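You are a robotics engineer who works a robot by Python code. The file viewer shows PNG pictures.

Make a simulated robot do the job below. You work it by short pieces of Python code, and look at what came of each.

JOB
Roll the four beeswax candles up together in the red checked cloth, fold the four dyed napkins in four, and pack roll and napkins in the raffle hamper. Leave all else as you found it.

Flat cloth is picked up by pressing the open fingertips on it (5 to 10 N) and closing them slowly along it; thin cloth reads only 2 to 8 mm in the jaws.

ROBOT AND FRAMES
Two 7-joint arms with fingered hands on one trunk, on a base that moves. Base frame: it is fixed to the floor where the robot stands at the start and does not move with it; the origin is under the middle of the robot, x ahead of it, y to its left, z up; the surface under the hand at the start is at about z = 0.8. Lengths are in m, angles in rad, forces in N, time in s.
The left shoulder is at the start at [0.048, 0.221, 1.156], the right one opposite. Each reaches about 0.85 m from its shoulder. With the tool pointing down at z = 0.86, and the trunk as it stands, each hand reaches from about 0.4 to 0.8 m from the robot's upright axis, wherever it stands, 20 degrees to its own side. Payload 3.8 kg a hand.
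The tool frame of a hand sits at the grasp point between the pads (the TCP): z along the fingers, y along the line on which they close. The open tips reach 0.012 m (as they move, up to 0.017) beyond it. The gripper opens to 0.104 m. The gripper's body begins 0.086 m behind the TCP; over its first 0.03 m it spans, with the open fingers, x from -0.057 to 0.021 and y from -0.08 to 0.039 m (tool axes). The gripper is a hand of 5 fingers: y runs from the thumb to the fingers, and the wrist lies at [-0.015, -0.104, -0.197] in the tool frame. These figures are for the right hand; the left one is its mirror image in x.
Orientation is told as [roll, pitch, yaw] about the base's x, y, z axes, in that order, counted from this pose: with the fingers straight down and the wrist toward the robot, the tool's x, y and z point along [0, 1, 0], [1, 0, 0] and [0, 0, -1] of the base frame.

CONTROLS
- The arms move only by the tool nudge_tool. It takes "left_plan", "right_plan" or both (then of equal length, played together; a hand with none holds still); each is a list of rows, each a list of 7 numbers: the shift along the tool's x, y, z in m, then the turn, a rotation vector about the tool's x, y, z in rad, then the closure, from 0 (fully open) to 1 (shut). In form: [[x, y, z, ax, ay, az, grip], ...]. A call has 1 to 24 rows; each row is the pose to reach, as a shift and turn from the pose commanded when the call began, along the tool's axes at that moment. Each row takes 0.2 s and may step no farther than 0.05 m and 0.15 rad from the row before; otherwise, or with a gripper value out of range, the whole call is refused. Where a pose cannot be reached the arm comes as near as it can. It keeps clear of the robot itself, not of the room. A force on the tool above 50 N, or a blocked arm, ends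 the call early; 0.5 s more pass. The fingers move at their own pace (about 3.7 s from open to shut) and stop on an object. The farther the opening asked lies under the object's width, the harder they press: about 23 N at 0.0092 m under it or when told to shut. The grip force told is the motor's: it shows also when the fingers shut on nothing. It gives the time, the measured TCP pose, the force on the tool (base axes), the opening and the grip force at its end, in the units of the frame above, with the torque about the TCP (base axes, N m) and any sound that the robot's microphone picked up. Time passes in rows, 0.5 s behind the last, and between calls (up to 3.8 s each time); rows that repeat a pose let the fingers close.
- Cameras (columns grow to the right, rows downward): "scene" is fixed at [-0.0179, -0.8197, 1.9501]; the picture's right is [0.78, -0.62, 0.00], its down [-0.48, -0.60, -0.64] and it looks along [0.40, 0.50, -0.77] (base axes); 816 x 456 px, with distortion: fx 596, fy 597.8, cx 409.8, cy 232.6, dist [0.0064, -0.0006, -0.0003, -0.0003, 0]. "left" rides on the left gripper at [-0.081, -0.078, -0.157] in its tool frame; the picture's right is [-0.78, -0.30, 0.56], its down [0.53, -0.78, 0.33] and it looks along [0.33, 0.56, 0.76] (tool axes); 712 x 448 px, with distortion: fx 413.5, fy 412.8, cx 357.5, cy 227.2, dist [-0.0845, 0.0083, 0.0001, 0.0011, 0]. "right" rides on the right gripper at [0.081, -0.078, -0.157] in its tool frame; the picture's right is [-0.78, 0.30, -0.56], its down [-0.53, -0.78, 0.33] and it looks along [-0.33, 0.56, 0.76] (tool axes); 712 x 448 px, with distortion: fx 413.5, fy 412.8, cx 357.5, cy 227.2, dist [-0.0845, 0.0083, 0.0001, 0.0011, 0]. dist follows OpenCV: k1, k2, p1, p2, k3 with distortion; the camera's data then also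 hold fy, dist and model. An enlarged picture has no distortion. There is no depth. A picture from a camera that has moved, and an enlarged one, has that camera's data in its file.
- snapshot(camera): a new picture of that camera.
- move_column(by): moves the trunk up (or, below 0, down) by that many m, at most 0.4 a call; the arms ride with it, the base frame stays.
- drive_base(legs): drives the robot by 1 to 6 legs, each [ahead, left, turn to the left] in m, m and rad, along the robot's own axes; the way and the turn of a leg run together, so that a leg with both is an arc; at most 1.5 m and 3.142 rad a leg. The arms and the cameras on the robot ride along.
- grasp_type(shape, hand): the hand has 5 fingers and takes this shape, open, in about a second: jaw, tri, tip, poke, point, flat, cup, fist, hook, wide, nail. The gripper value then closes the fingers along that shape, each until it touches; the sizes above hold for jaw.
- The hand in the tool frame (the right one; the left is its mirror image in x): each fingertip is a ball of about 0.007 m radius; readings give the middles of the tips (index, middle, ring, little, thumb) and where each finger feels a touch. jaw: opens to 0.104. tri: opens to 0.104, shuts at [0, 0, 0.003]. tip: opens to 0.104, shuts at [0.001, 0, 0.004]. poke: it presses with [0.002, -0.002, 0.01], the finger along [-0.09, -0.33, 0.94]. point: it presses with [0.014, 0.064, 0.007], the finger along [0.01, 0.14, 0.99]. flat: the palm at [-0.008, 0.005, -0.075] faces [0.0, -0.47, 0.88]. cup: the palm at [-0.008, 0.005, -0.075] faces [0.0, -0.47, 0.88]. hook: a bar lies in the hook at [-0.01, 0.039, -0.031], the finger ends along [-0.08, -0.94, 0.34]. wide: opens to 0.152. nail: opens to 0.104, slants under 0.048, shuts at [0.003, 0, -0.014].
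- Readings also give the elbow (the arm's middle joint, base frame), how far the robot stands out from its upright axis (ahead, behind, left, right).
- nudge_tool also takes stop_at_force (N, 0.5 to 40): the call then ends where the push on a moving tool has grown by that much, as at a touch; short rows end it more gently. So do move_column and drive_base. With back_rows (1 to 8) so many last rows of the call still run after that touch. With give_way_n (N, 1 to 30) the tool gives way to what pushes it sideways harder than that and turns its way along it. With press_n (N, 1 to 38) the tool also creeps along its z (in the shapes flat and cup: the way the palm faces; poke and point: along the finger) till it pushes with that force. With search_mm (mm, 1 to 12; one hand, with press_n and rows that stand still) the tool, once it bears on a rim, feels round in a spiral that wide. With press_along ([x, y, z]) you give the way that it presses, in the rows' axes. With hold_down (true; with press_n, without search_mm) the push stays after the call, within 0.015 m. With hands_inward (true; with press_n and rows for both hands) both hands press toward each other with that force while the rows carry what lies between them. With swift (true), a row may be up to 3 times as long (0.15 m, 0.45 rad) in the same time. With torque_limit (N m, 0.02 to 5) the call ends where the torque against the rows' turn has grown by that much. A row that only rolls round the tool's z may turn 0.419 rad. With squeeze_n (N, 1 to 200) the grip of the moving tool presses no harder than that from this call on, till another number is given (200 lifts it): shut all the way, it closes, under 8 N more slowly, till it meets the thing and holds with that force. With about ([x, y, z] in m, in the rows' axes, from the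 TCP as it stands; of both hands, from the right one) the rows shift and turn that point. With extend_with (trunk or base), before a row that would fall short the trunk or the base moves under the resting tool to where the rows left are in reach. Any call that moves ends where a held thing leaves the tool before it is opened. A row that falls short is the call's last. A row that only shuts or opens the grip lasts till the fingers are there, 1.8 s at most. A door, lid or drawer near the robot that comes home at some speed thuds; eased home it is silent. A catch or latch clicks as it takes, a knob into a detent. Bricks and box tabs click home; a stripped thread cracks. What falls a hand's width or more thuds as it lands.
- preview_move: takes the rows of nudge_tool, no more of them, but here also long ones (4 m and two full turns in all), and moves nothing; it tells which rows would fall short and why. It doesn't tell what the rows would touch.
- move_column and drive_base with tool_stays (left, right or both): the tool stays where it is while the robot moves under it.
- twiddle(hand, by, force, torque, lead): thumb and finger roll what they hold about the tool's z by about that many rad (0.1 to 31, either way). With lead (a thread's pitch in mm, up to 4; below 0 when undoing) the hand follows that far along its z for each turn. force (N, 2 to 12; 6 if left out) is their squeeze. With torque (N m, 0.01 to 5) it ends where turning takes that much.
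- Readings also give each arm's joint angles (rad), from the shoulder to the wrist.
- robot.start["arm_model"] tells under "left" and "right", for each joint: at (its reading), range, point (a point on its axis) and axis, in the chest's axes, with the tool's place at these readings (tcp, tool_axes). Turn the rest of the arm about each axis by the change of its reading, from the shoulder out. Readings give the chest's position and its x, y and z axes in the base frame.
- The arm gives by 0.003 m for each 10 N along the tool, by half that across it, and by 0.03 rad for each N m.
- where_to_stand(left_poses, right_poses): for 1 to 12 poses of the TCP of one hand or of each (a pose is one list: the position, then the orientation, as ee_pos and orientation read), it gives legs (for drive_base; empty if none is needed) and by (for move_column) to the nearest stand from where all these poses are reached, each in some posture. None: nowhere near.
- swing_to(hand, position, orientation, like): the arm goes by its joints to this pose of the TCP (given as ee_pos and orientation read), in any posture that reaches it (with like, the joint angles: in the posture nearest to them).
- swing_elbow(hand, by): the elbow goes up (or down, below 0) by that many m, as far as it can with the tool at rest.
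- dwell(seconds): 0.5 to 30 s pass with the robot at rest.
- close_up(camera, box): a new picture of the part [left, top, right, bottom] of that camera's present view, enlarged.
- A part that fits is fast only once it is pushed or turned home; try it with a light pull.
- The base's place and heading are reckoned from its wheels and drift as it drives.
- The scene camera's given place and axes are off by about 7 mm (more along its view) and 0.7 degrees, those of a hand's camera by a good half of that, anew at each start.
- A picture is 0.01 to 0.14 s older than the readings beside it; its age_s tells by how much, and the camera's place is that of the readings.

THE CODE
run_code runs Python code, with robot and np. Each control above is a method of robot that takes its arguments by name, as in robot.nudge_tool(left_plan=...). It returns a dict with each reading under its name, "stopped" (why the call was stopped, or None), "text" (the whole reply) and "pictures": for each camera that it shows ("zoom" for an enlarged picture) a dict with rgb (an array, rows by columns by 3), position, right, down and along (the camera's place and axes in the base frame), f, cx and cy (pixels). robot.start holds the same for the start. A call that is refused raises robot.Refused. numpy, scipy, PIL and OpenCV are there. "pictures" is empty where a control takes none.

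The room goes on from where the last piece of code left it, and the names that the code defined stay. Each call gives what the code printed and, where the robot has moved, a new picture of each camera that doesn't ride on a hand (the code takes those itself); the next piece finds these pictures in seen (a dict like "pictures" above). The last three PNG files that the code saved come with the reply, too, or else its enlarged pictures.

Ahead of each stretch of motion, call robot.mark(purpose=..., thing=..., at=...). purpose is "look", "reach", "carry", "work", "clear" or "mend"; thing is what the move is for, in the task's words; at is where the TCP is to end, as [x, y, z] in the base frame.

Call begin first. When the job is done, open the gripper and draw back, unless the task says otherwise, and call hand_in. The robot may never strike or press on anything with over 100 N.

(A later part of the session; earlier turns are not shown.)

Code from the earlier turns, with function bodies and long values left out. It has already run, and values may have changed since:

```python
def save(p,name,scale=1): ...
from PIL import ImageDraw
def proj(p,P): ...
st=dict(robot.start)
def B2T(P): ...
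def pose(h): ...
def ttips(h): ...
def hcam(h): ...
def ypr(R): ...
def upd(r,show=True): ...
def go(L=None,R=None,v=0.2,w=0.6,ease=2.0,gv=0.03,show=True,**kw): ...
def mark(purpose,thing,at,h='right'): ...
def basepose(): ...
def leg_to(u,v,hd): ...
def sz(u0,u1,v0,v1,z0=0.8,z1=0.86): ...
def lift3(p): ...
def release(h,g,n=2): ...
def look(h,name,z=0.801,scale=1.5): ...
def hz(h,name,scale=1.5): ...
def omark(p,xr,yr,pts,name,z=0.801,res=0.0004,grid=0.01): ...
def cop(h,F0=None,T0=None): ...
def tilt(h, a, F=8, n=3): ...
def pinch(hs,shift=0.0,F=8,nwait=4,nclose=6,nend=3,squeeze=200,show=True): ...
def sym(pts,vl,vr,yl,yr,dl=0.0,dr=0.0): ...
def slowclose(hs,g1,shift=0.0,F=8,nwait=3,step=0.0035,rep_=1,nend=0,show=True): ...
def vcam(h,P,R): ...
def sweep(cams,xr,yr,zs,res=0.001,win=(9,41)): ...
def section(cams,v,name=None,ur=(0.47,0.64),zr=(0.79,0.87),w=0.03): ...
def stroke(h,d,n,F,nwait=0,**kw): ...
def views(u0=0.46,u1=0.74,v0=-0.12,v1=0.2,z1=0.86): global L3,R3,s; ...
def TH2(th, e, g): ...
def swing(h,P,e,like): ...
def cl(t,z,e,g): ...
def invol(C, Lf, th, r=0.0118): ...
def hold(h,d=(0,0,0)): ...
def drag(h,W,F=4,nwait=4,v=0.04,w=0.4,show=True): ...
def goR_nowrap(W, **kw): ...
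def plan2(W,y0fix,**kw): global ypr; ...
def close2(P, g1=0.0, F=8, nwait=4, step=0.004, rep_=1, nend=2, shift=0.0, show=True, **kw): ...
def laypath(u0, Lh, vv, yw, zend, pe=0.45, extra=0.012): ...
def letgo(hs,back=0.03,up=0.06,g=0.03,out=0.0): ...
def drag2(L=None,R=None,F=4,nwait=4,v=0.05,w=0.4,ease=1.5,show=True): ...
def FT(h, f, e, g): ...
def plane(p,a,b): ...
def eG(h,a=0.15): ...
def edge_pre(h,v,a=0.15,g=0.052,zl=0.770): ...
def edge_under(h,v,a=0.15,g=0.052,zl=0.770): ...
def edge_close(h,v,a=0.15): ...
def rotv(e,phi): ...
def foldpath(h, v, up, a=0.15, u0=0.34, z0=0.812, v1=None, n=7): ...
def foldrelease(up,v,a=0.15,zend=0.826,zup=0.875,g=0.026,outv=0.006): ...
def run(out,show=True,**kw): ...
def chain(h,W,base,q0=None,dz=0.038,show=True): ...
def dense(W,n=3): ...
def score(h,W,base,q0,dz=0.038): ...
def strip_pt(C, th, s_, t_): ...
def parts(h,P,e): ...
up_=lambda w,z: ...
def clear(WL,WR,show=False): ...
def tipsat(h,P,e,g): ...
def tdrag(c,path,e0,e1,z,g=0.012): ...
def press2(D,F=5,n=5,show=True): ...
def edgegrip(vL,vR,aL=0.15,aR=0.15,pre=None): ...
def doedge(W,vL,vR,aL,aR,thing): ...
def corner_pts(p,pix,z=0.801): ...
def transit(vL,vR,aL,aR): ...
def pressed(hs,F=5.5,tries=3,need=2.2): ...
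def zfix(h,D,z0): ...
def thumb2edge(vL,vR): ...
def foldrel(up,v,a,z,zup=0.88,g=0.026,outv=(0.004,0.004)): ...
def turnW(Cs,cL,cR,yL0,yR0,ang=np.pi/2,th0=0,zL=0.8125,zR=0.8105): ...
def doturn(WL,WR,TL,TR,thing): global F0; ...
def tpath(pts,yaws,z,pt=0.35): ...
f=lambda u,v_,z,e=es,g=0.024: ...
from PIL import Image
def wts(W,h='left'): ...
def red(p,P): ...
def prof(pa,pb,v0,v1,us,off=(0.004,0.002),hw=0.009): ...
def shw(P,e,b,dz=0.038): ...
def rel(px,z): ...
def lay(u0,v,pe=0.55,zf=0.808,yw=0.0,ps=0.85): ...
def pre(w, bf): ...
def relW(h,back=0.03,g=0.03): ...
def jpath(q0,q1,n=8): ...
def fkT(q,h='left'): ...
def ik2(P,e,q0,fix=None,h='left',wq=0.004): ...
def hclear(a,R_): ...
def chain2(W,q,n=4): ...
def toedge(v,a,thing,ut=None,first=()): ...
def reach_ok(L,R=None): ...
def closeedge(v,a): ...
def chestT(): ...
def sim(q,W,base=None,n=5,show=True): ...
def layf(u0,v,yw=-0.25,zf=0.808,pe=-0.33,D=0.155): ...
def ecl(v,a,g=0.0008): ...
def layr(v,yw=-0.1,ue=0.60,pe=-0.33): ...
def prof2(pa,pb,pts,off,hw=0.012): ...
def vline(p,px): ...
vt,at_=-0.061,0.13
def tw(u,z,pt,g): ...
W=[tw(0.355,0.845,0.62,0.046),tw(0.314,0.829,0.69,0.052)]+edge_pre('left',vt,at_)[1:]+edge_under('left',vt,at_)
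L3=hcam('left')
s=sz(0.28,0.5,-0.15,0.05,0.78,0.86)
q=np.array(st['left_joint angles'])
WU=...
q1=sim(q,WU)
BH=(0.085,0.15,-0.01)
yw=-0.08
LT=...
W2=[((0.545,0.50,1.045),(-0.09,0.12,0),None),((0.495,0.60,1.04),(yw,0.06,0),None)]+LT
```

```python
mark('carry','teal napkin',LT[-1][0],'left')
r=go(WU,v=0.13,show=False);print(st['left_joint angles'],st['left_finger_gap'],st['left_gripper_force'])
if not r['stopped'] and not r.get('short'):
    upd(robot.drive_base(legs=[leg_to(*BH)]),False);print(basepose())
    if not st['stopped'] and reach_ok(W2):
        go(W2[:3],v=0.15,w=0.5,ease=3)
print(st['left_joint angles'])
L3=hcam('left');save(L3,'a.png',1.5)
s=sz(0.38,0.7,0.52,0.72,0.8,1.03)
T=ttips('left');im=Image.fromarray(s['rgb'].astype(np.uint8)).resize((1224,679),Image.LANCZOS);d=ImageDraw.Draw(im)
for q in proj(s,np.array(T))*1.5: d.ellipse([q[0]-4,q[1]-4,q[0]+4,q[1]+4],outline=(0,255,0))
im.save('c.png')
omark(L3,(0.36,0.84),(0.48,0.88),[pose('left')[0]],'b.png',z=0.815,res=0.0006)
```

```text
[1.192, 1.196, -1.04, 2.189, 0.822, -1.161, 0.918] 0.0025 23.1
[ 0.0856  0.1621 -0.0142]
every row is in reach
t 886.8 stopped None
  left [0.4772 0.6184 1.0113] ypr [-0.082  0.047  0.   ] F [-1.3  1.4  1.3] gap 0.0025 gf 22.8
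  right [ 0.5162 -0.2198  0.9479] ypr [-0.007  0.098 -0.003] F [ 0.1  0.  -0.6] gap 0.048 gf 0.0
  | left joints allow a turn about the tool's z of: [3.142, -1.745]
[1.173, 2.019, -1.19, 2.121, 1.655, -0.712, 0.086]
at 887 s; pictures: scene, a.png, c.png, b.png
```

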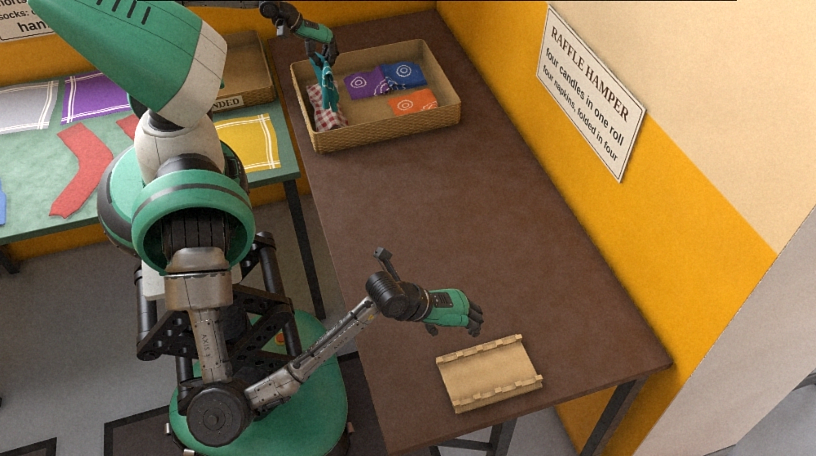

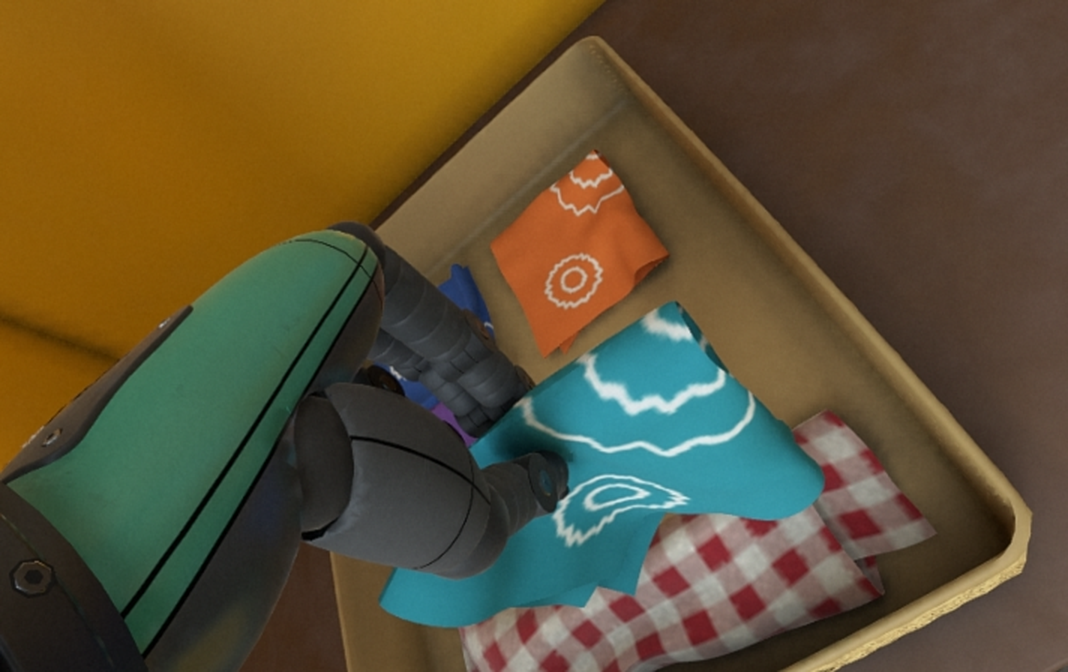

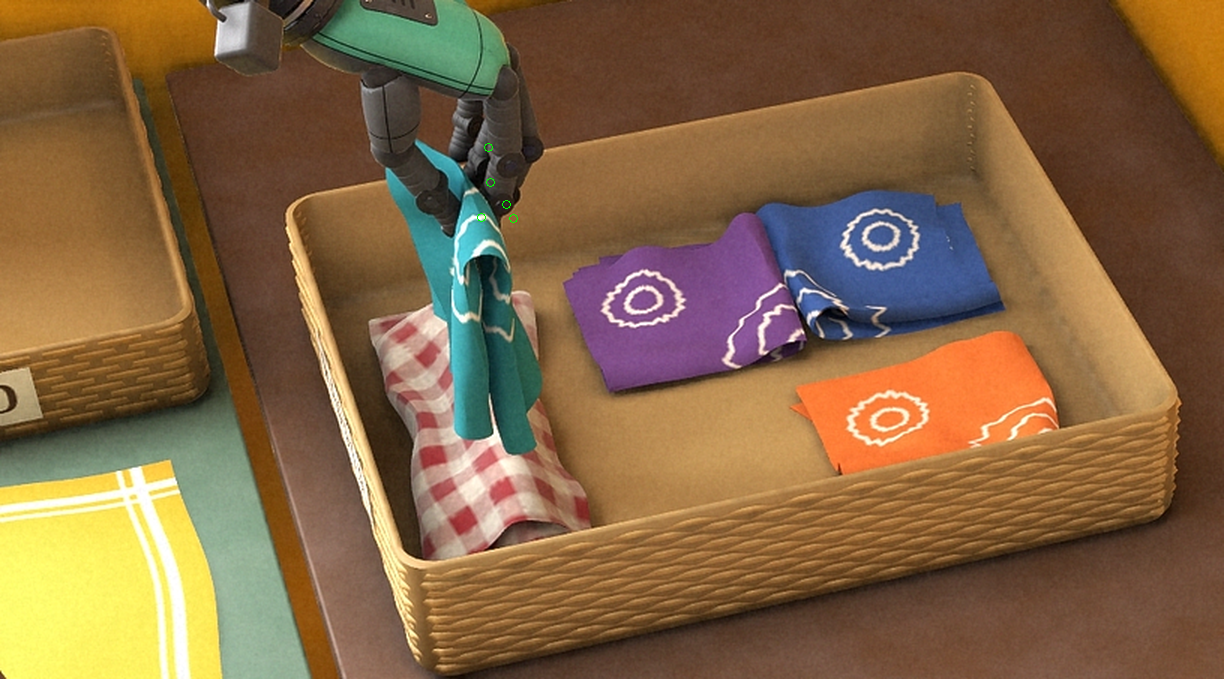

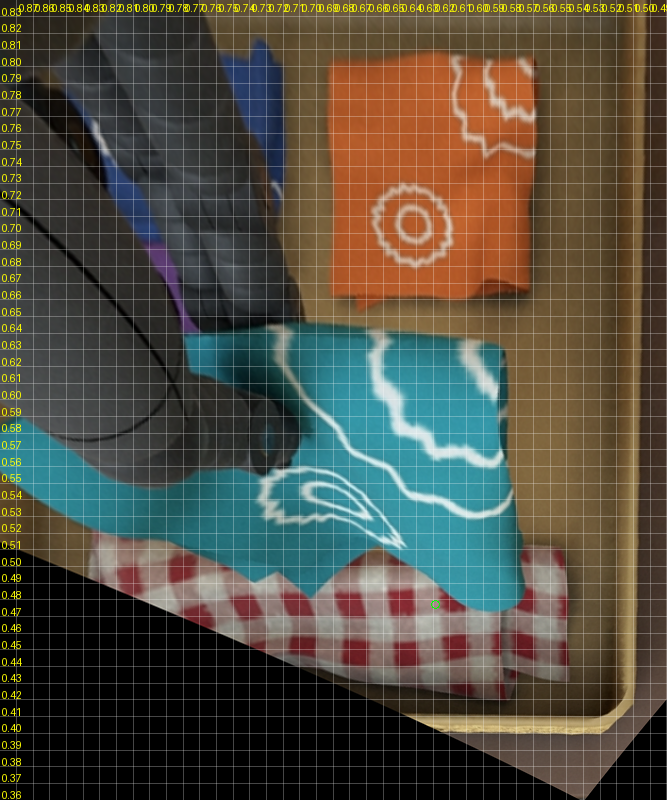

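```python
mark('carry','teal napkin',LT[-1][0],'left')
W=[((0.481,0.62,0.98),(yw,0.03,0),None),((0.515,0.62,0.955),(yw,-0.03,0),None),((0.56,0.62,0.925),(yw,-0.11,0),None),((0.60,0.62,0.895),(yw,-0.19,0),None),((0.632,0.62,0.868),(yw,-0.26,0),None)]
go(W,v=0.07)
print(st['left_joint angles'])
L3=hcam('left');save(L3,'a.png',1.5)
s=sz(0.47,0.7,0.54,0.72,0.8,0.91);save(s,'c.png',1.5)
```

```text
t 891.2 stopped None
  left [0.6326 0.62   0.8687] ypr [-0.082 -0.255  0.   ] F [-1.8  1.1  1.4] gap 0.0025 gf 23.4
  right [ 0.5161 -0.2197  0.9481] ypr [-0.007  0.098 -0.003] F [-0.2  0.2 -0.8] gap 0.048 gf 0.0
  | left joints allow a turn about the tool's z of: [0.698, -2.094]
[1.173, 1.147, -1.196, 1.244, 1.407, -1.042, 0.0]
at 891 s; pictures: scene, a.png, c.png
```

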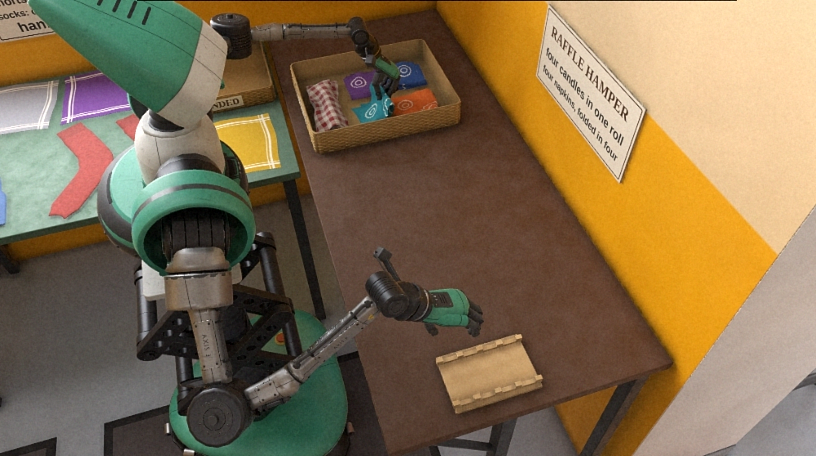

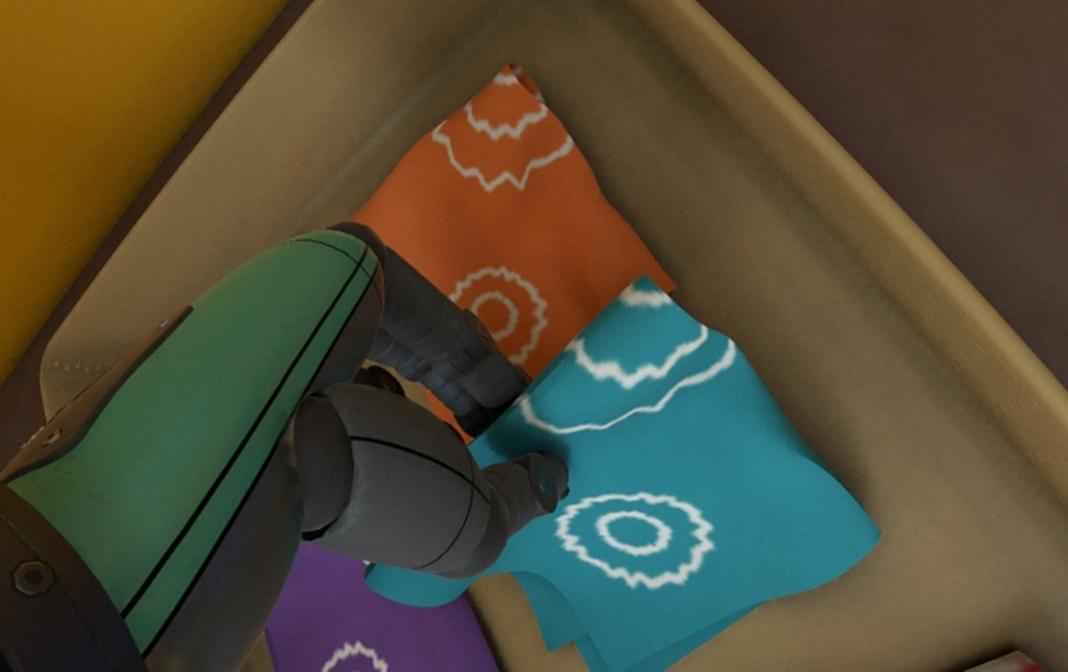

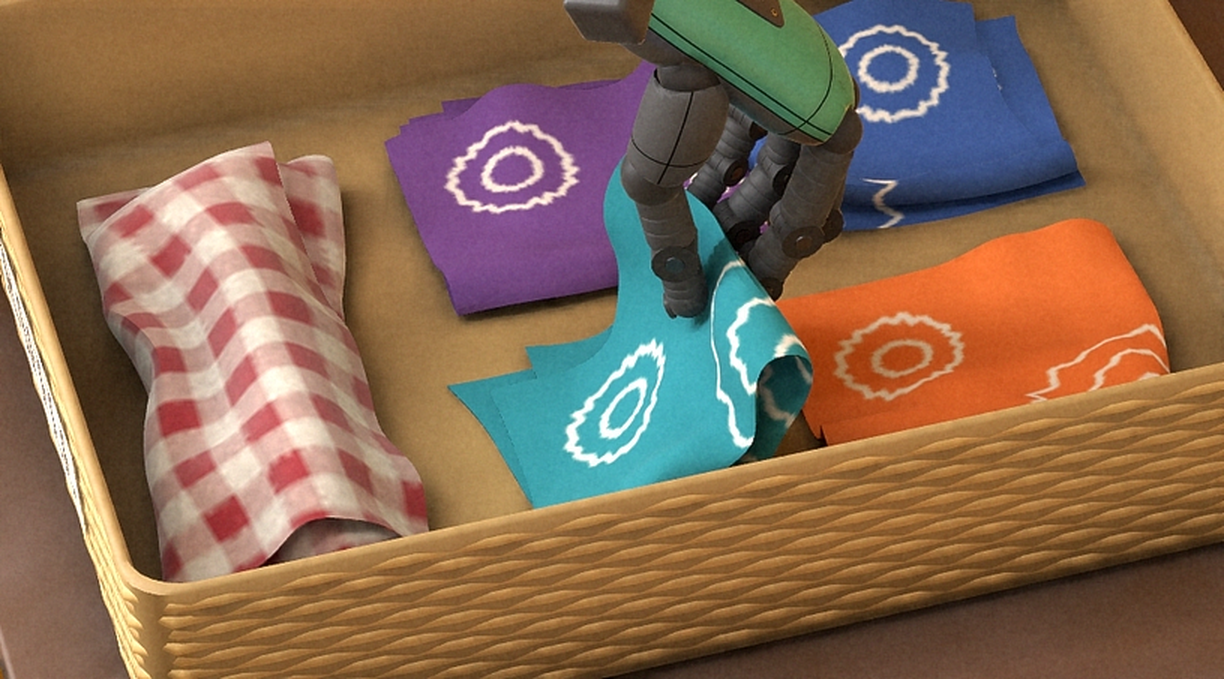

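```python
e=(yw,-0.31,0)
W=[((0.641,0.62,0.853),(yw,-0.29,0),None),((0.645,0.62,0.839),e,None)]
Wr=[((0.645,0.62,0.847),e,0.02),((0.649,0.62,0.866),(yw,-0.25,0),0.031),((0.64,0.615,0.92),(-0.05,-0.05,0),0.034)]
if reach_ok(W+Wr):
    mark('carry','teal napkin',W[-1][0],'left')
    r=go(W,v=0.045)
    mark('clear','teal napkin',Wr[-1][0],'left')
    go(Wr,v=0.06,gv=0.024)
L3=hcam('left');save(L3,'a.png',1.5)
s=sz(0.42,0.8,0.54,0.86,0.8,0.87);save(s,'c.png',1.5)
omark(L3,(0.5,0.82),(0.5,0.76),[pose('left')[0]],'b.png',z=0.818,res=0.0004)
```

```text
every row is in reach
t 892.9 stopped None
  left [0.6442 0.6203 0.8391] ypr [-0.077 -0.309  0.005] F [-1.6  1.   1.8] gap 0.0025 gf 23.5
  right [ 0.5162 -0.2199  0.9478] ypr [-0.007  0.098 -0.003] F [-0.2  0.  -0.7] gap 0.048 gf 0.0
  | left joints allow a turn about the tool's z of: [0.524, -1.745]
t 895.8 stopped None
  left [0.64   0.6158 0.9197] ypr [-0.047 -0.056 -0.004] F [-1.5  1.4  1.6] gap 0.0328 gf 0.2
  right [ 0.5162 -0.2199  0.9478] ypr [-0.007  0.098 -0.003] F [ 0.1 -0.1 -0.7] gap 0.048 gf 0.0
  | left joints allow a turn about the tool's z of: [1.222, -2.443]
at 896 s; pictures: scene, a.png, c.png, b.png
```

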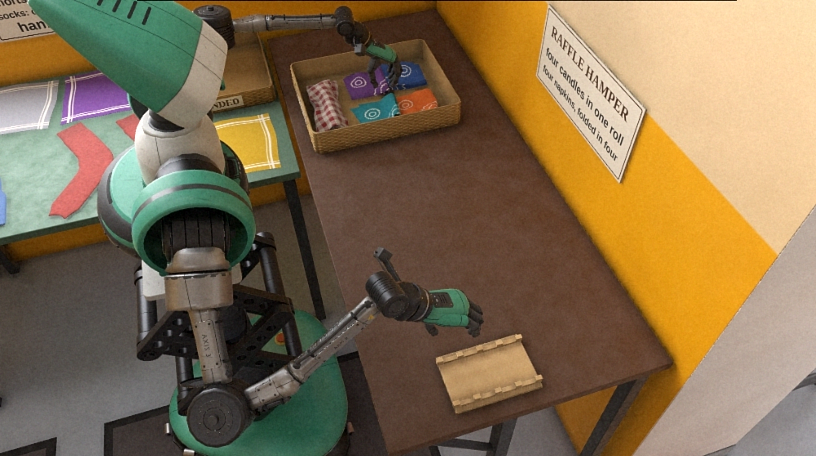

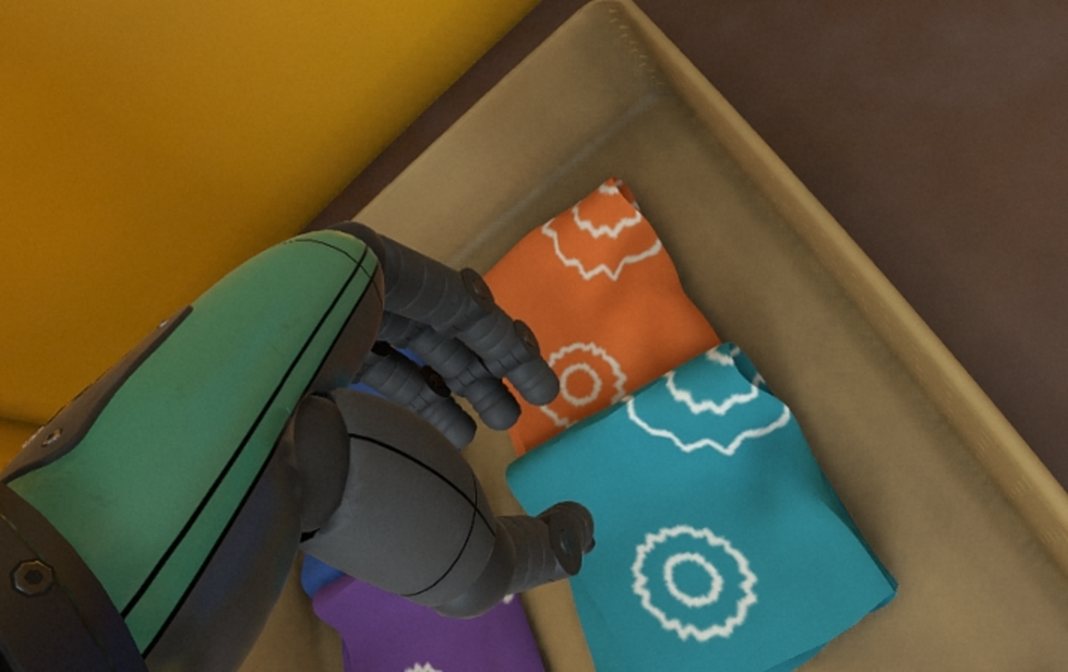

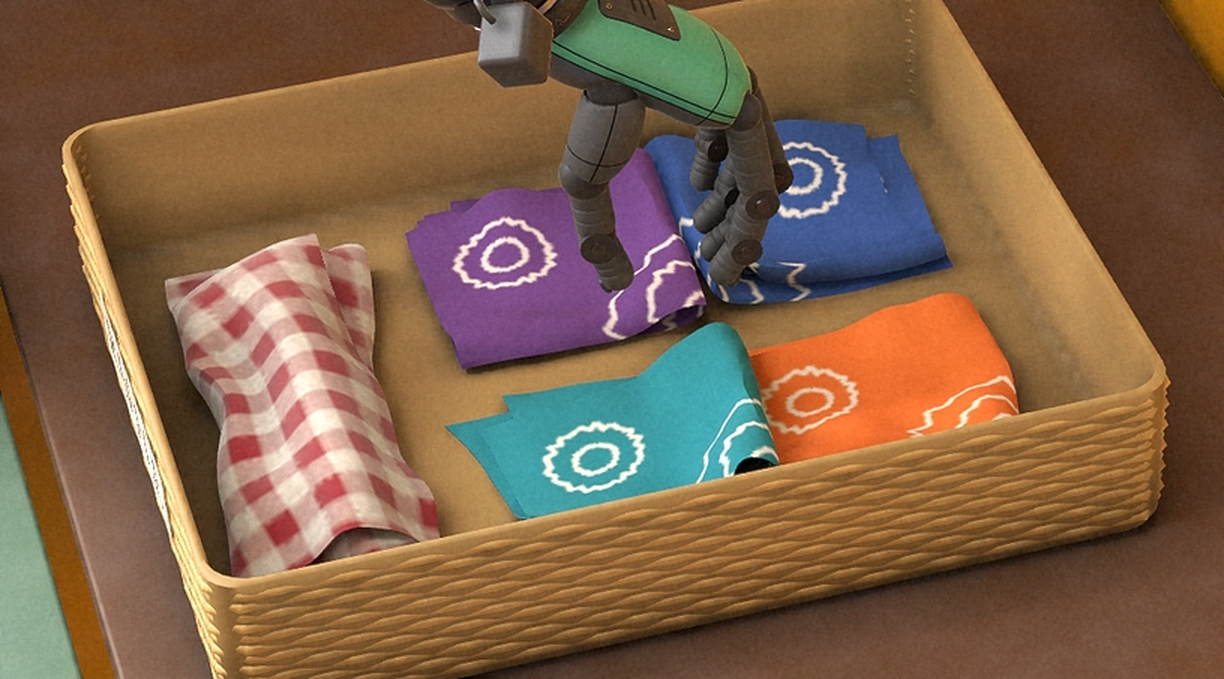

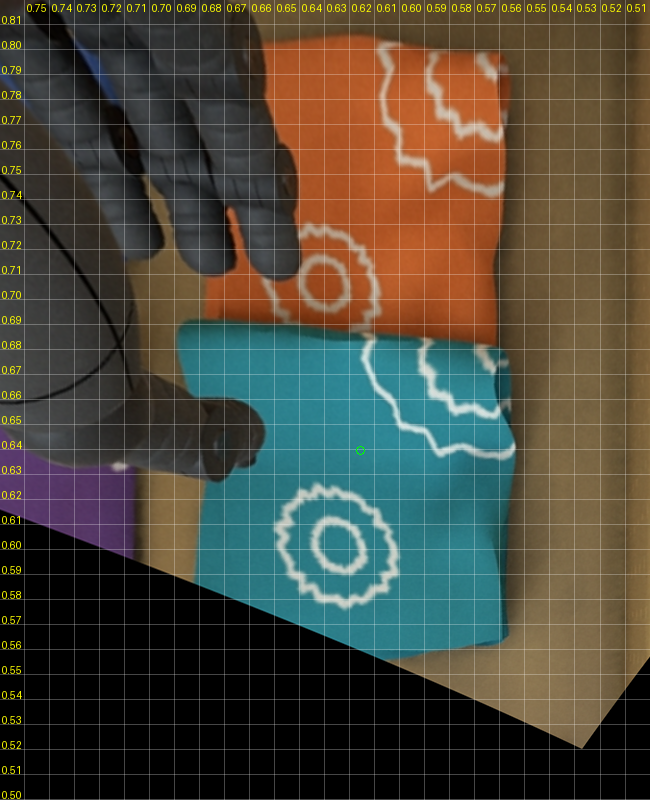

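```python
pr,Rr=pose('right');er=ypr(Rr)
WL=[((0.62,0.57,0.97),(-0.05,0.05,0),0.055),((0.56,0.33,1.0),(-0.05,0.1,0),0.1)]
WR=[(pr,er,0.065),(pr,er,0.1)]
if reach_ok(WL,WR):
    mark('clear','raffle hamper',WL[-1][0],'left')
    go(WL,WR,v=0.16)
s=sz(0.38,0.83,0.51,0.87,0.8,0.88);save(s,'a.png',1.5)
omark(s,(0.38,0.84),(0.5,0.88),[],'b.png',z=0.816,res=0.0005)
Sn=robot.snapshot(camera='scene')['pictures']['scene']
Image.fromarray(np.vstack([robot.start['pictures']['scene']['rgb'],Sn['rgb']]).astype(np.uint8)).resize((1224,1368),Image.LANCZOS).save('c.png')
```

```text
every row is in reach
t 899.6 stopped None
  left [0.5603 0.3294 0.9998] ypr [-0.047  0.096 -0.002] F [-1.4  1.5  1.7] gap 0.0965 gf 0.0
  right [ 0.5154 -0.2213  0.948 ] ypr [-0.007  0.098 -0.003] F [-0.   0.1 -0.9] gap 0.0945 gf 0.1
  | left joints allow a turn about the tool's z of: [3.84, -1.92] | right joints allow a turn about the tool's z of: [1.222, -3.491]
at 900 s; pictures: scene, a.png, b.png, c.png
```

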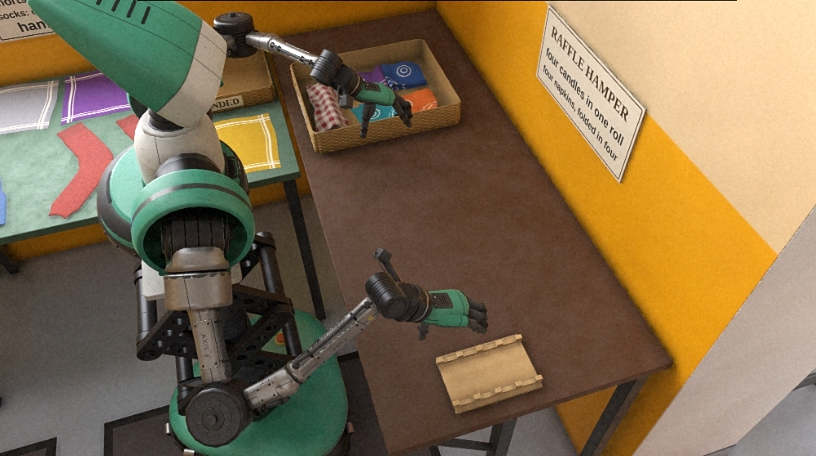

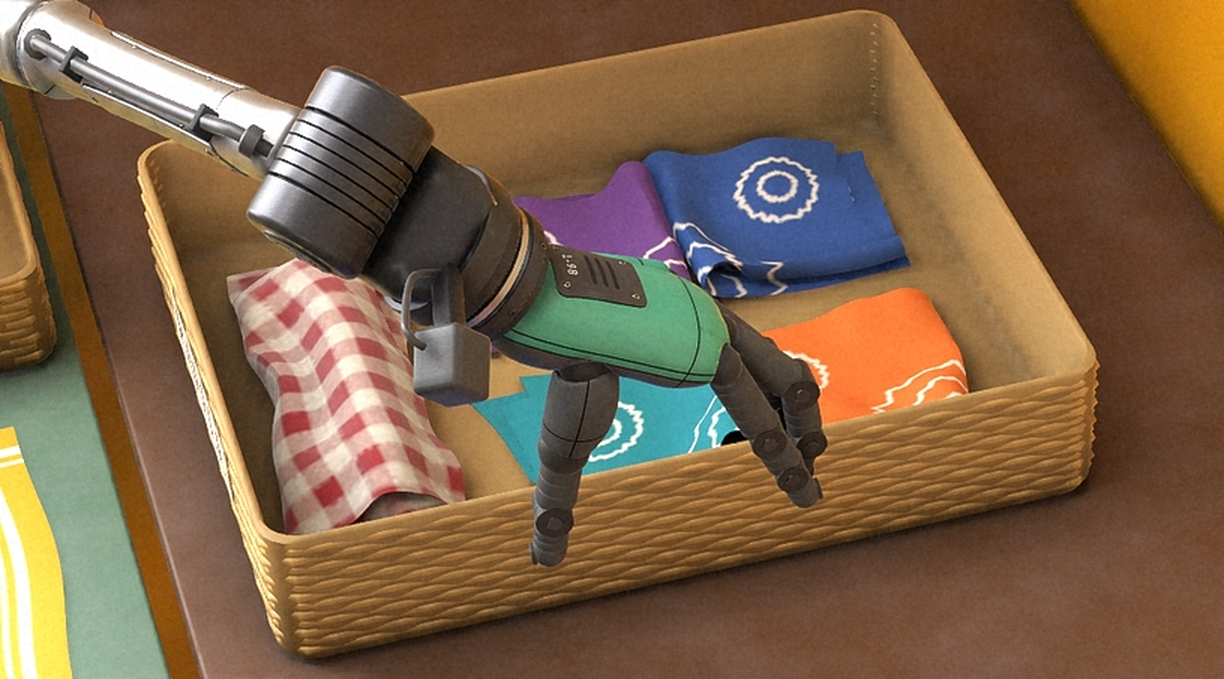

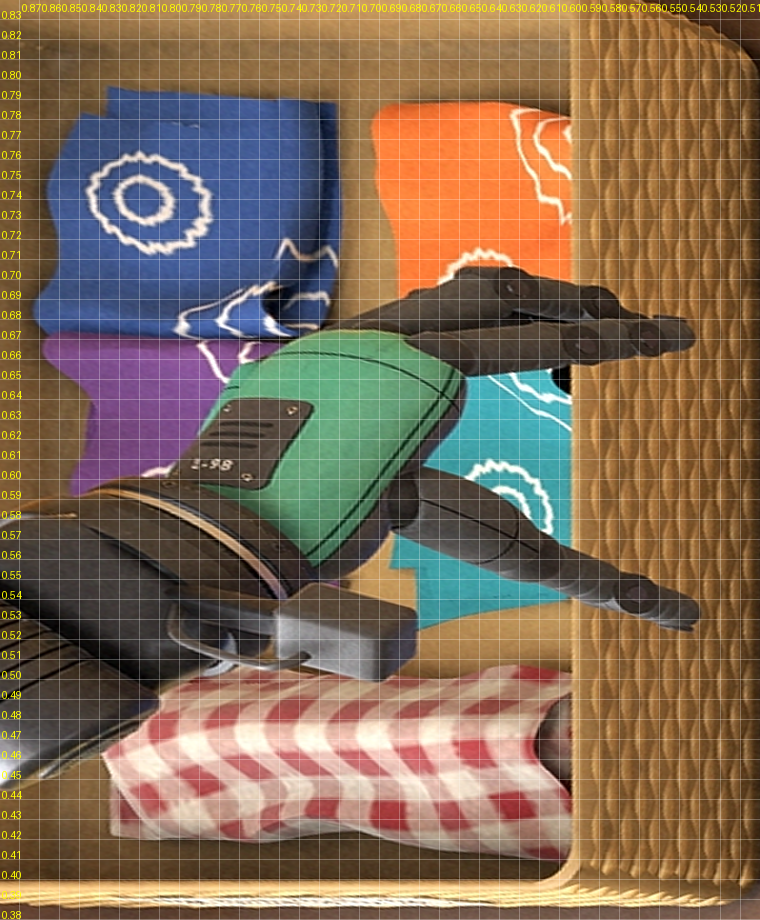

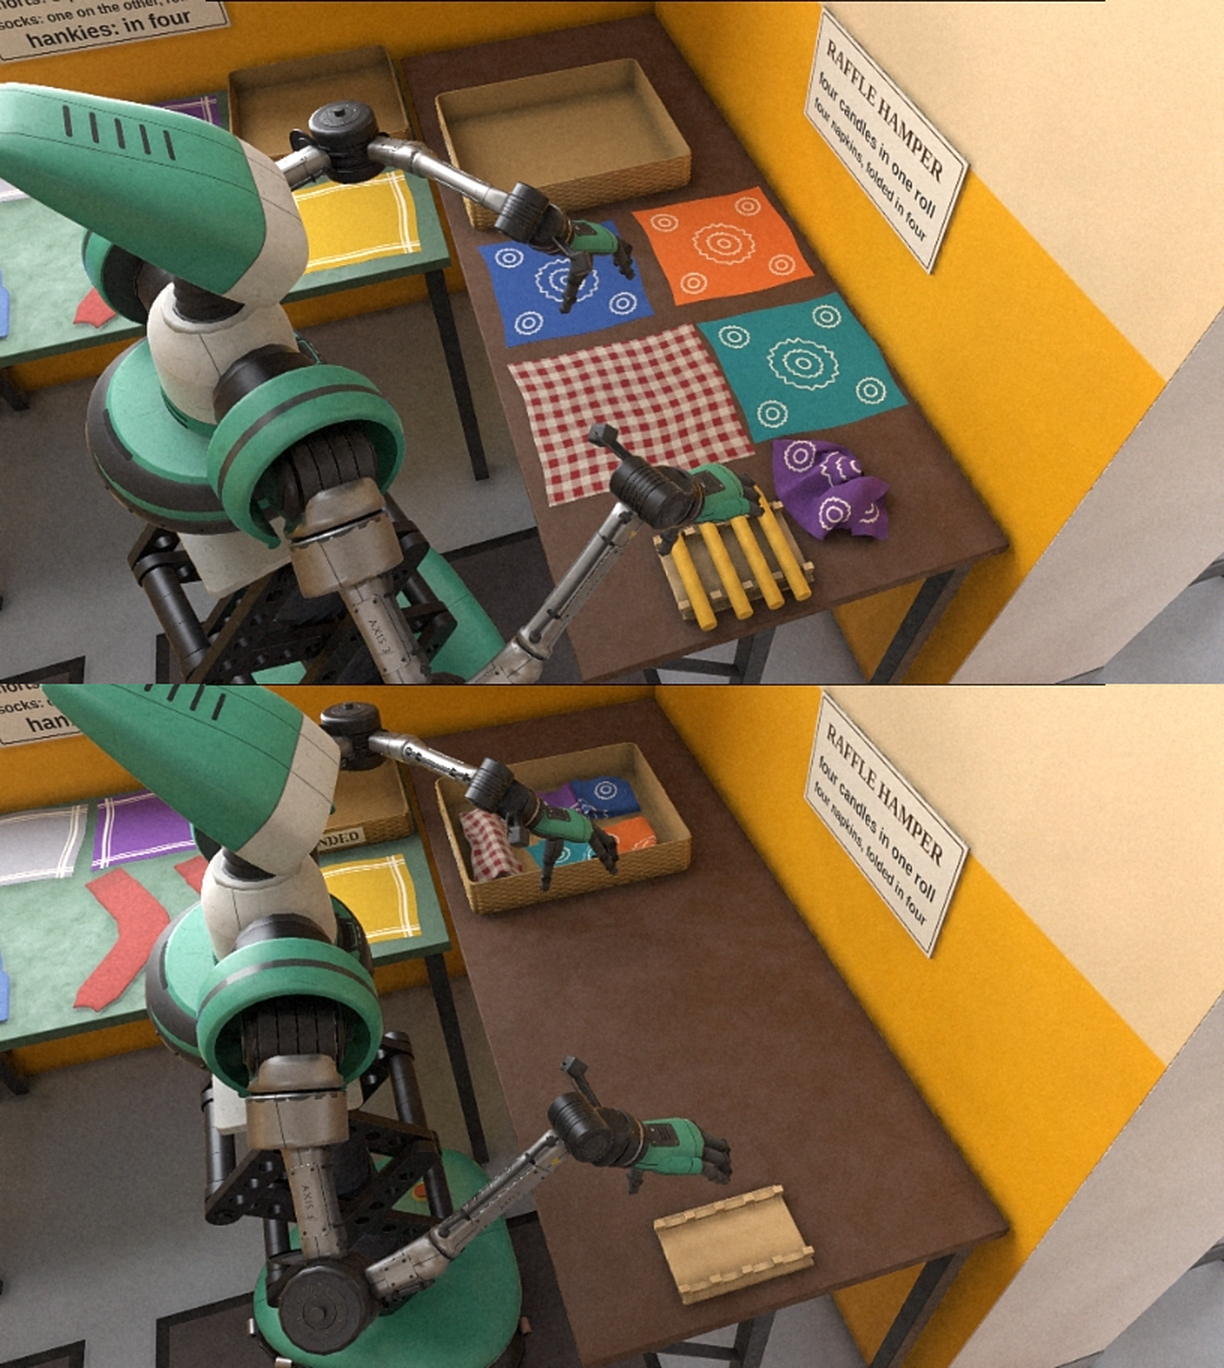

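Request:
hand_in()

```text
Handed in.
```

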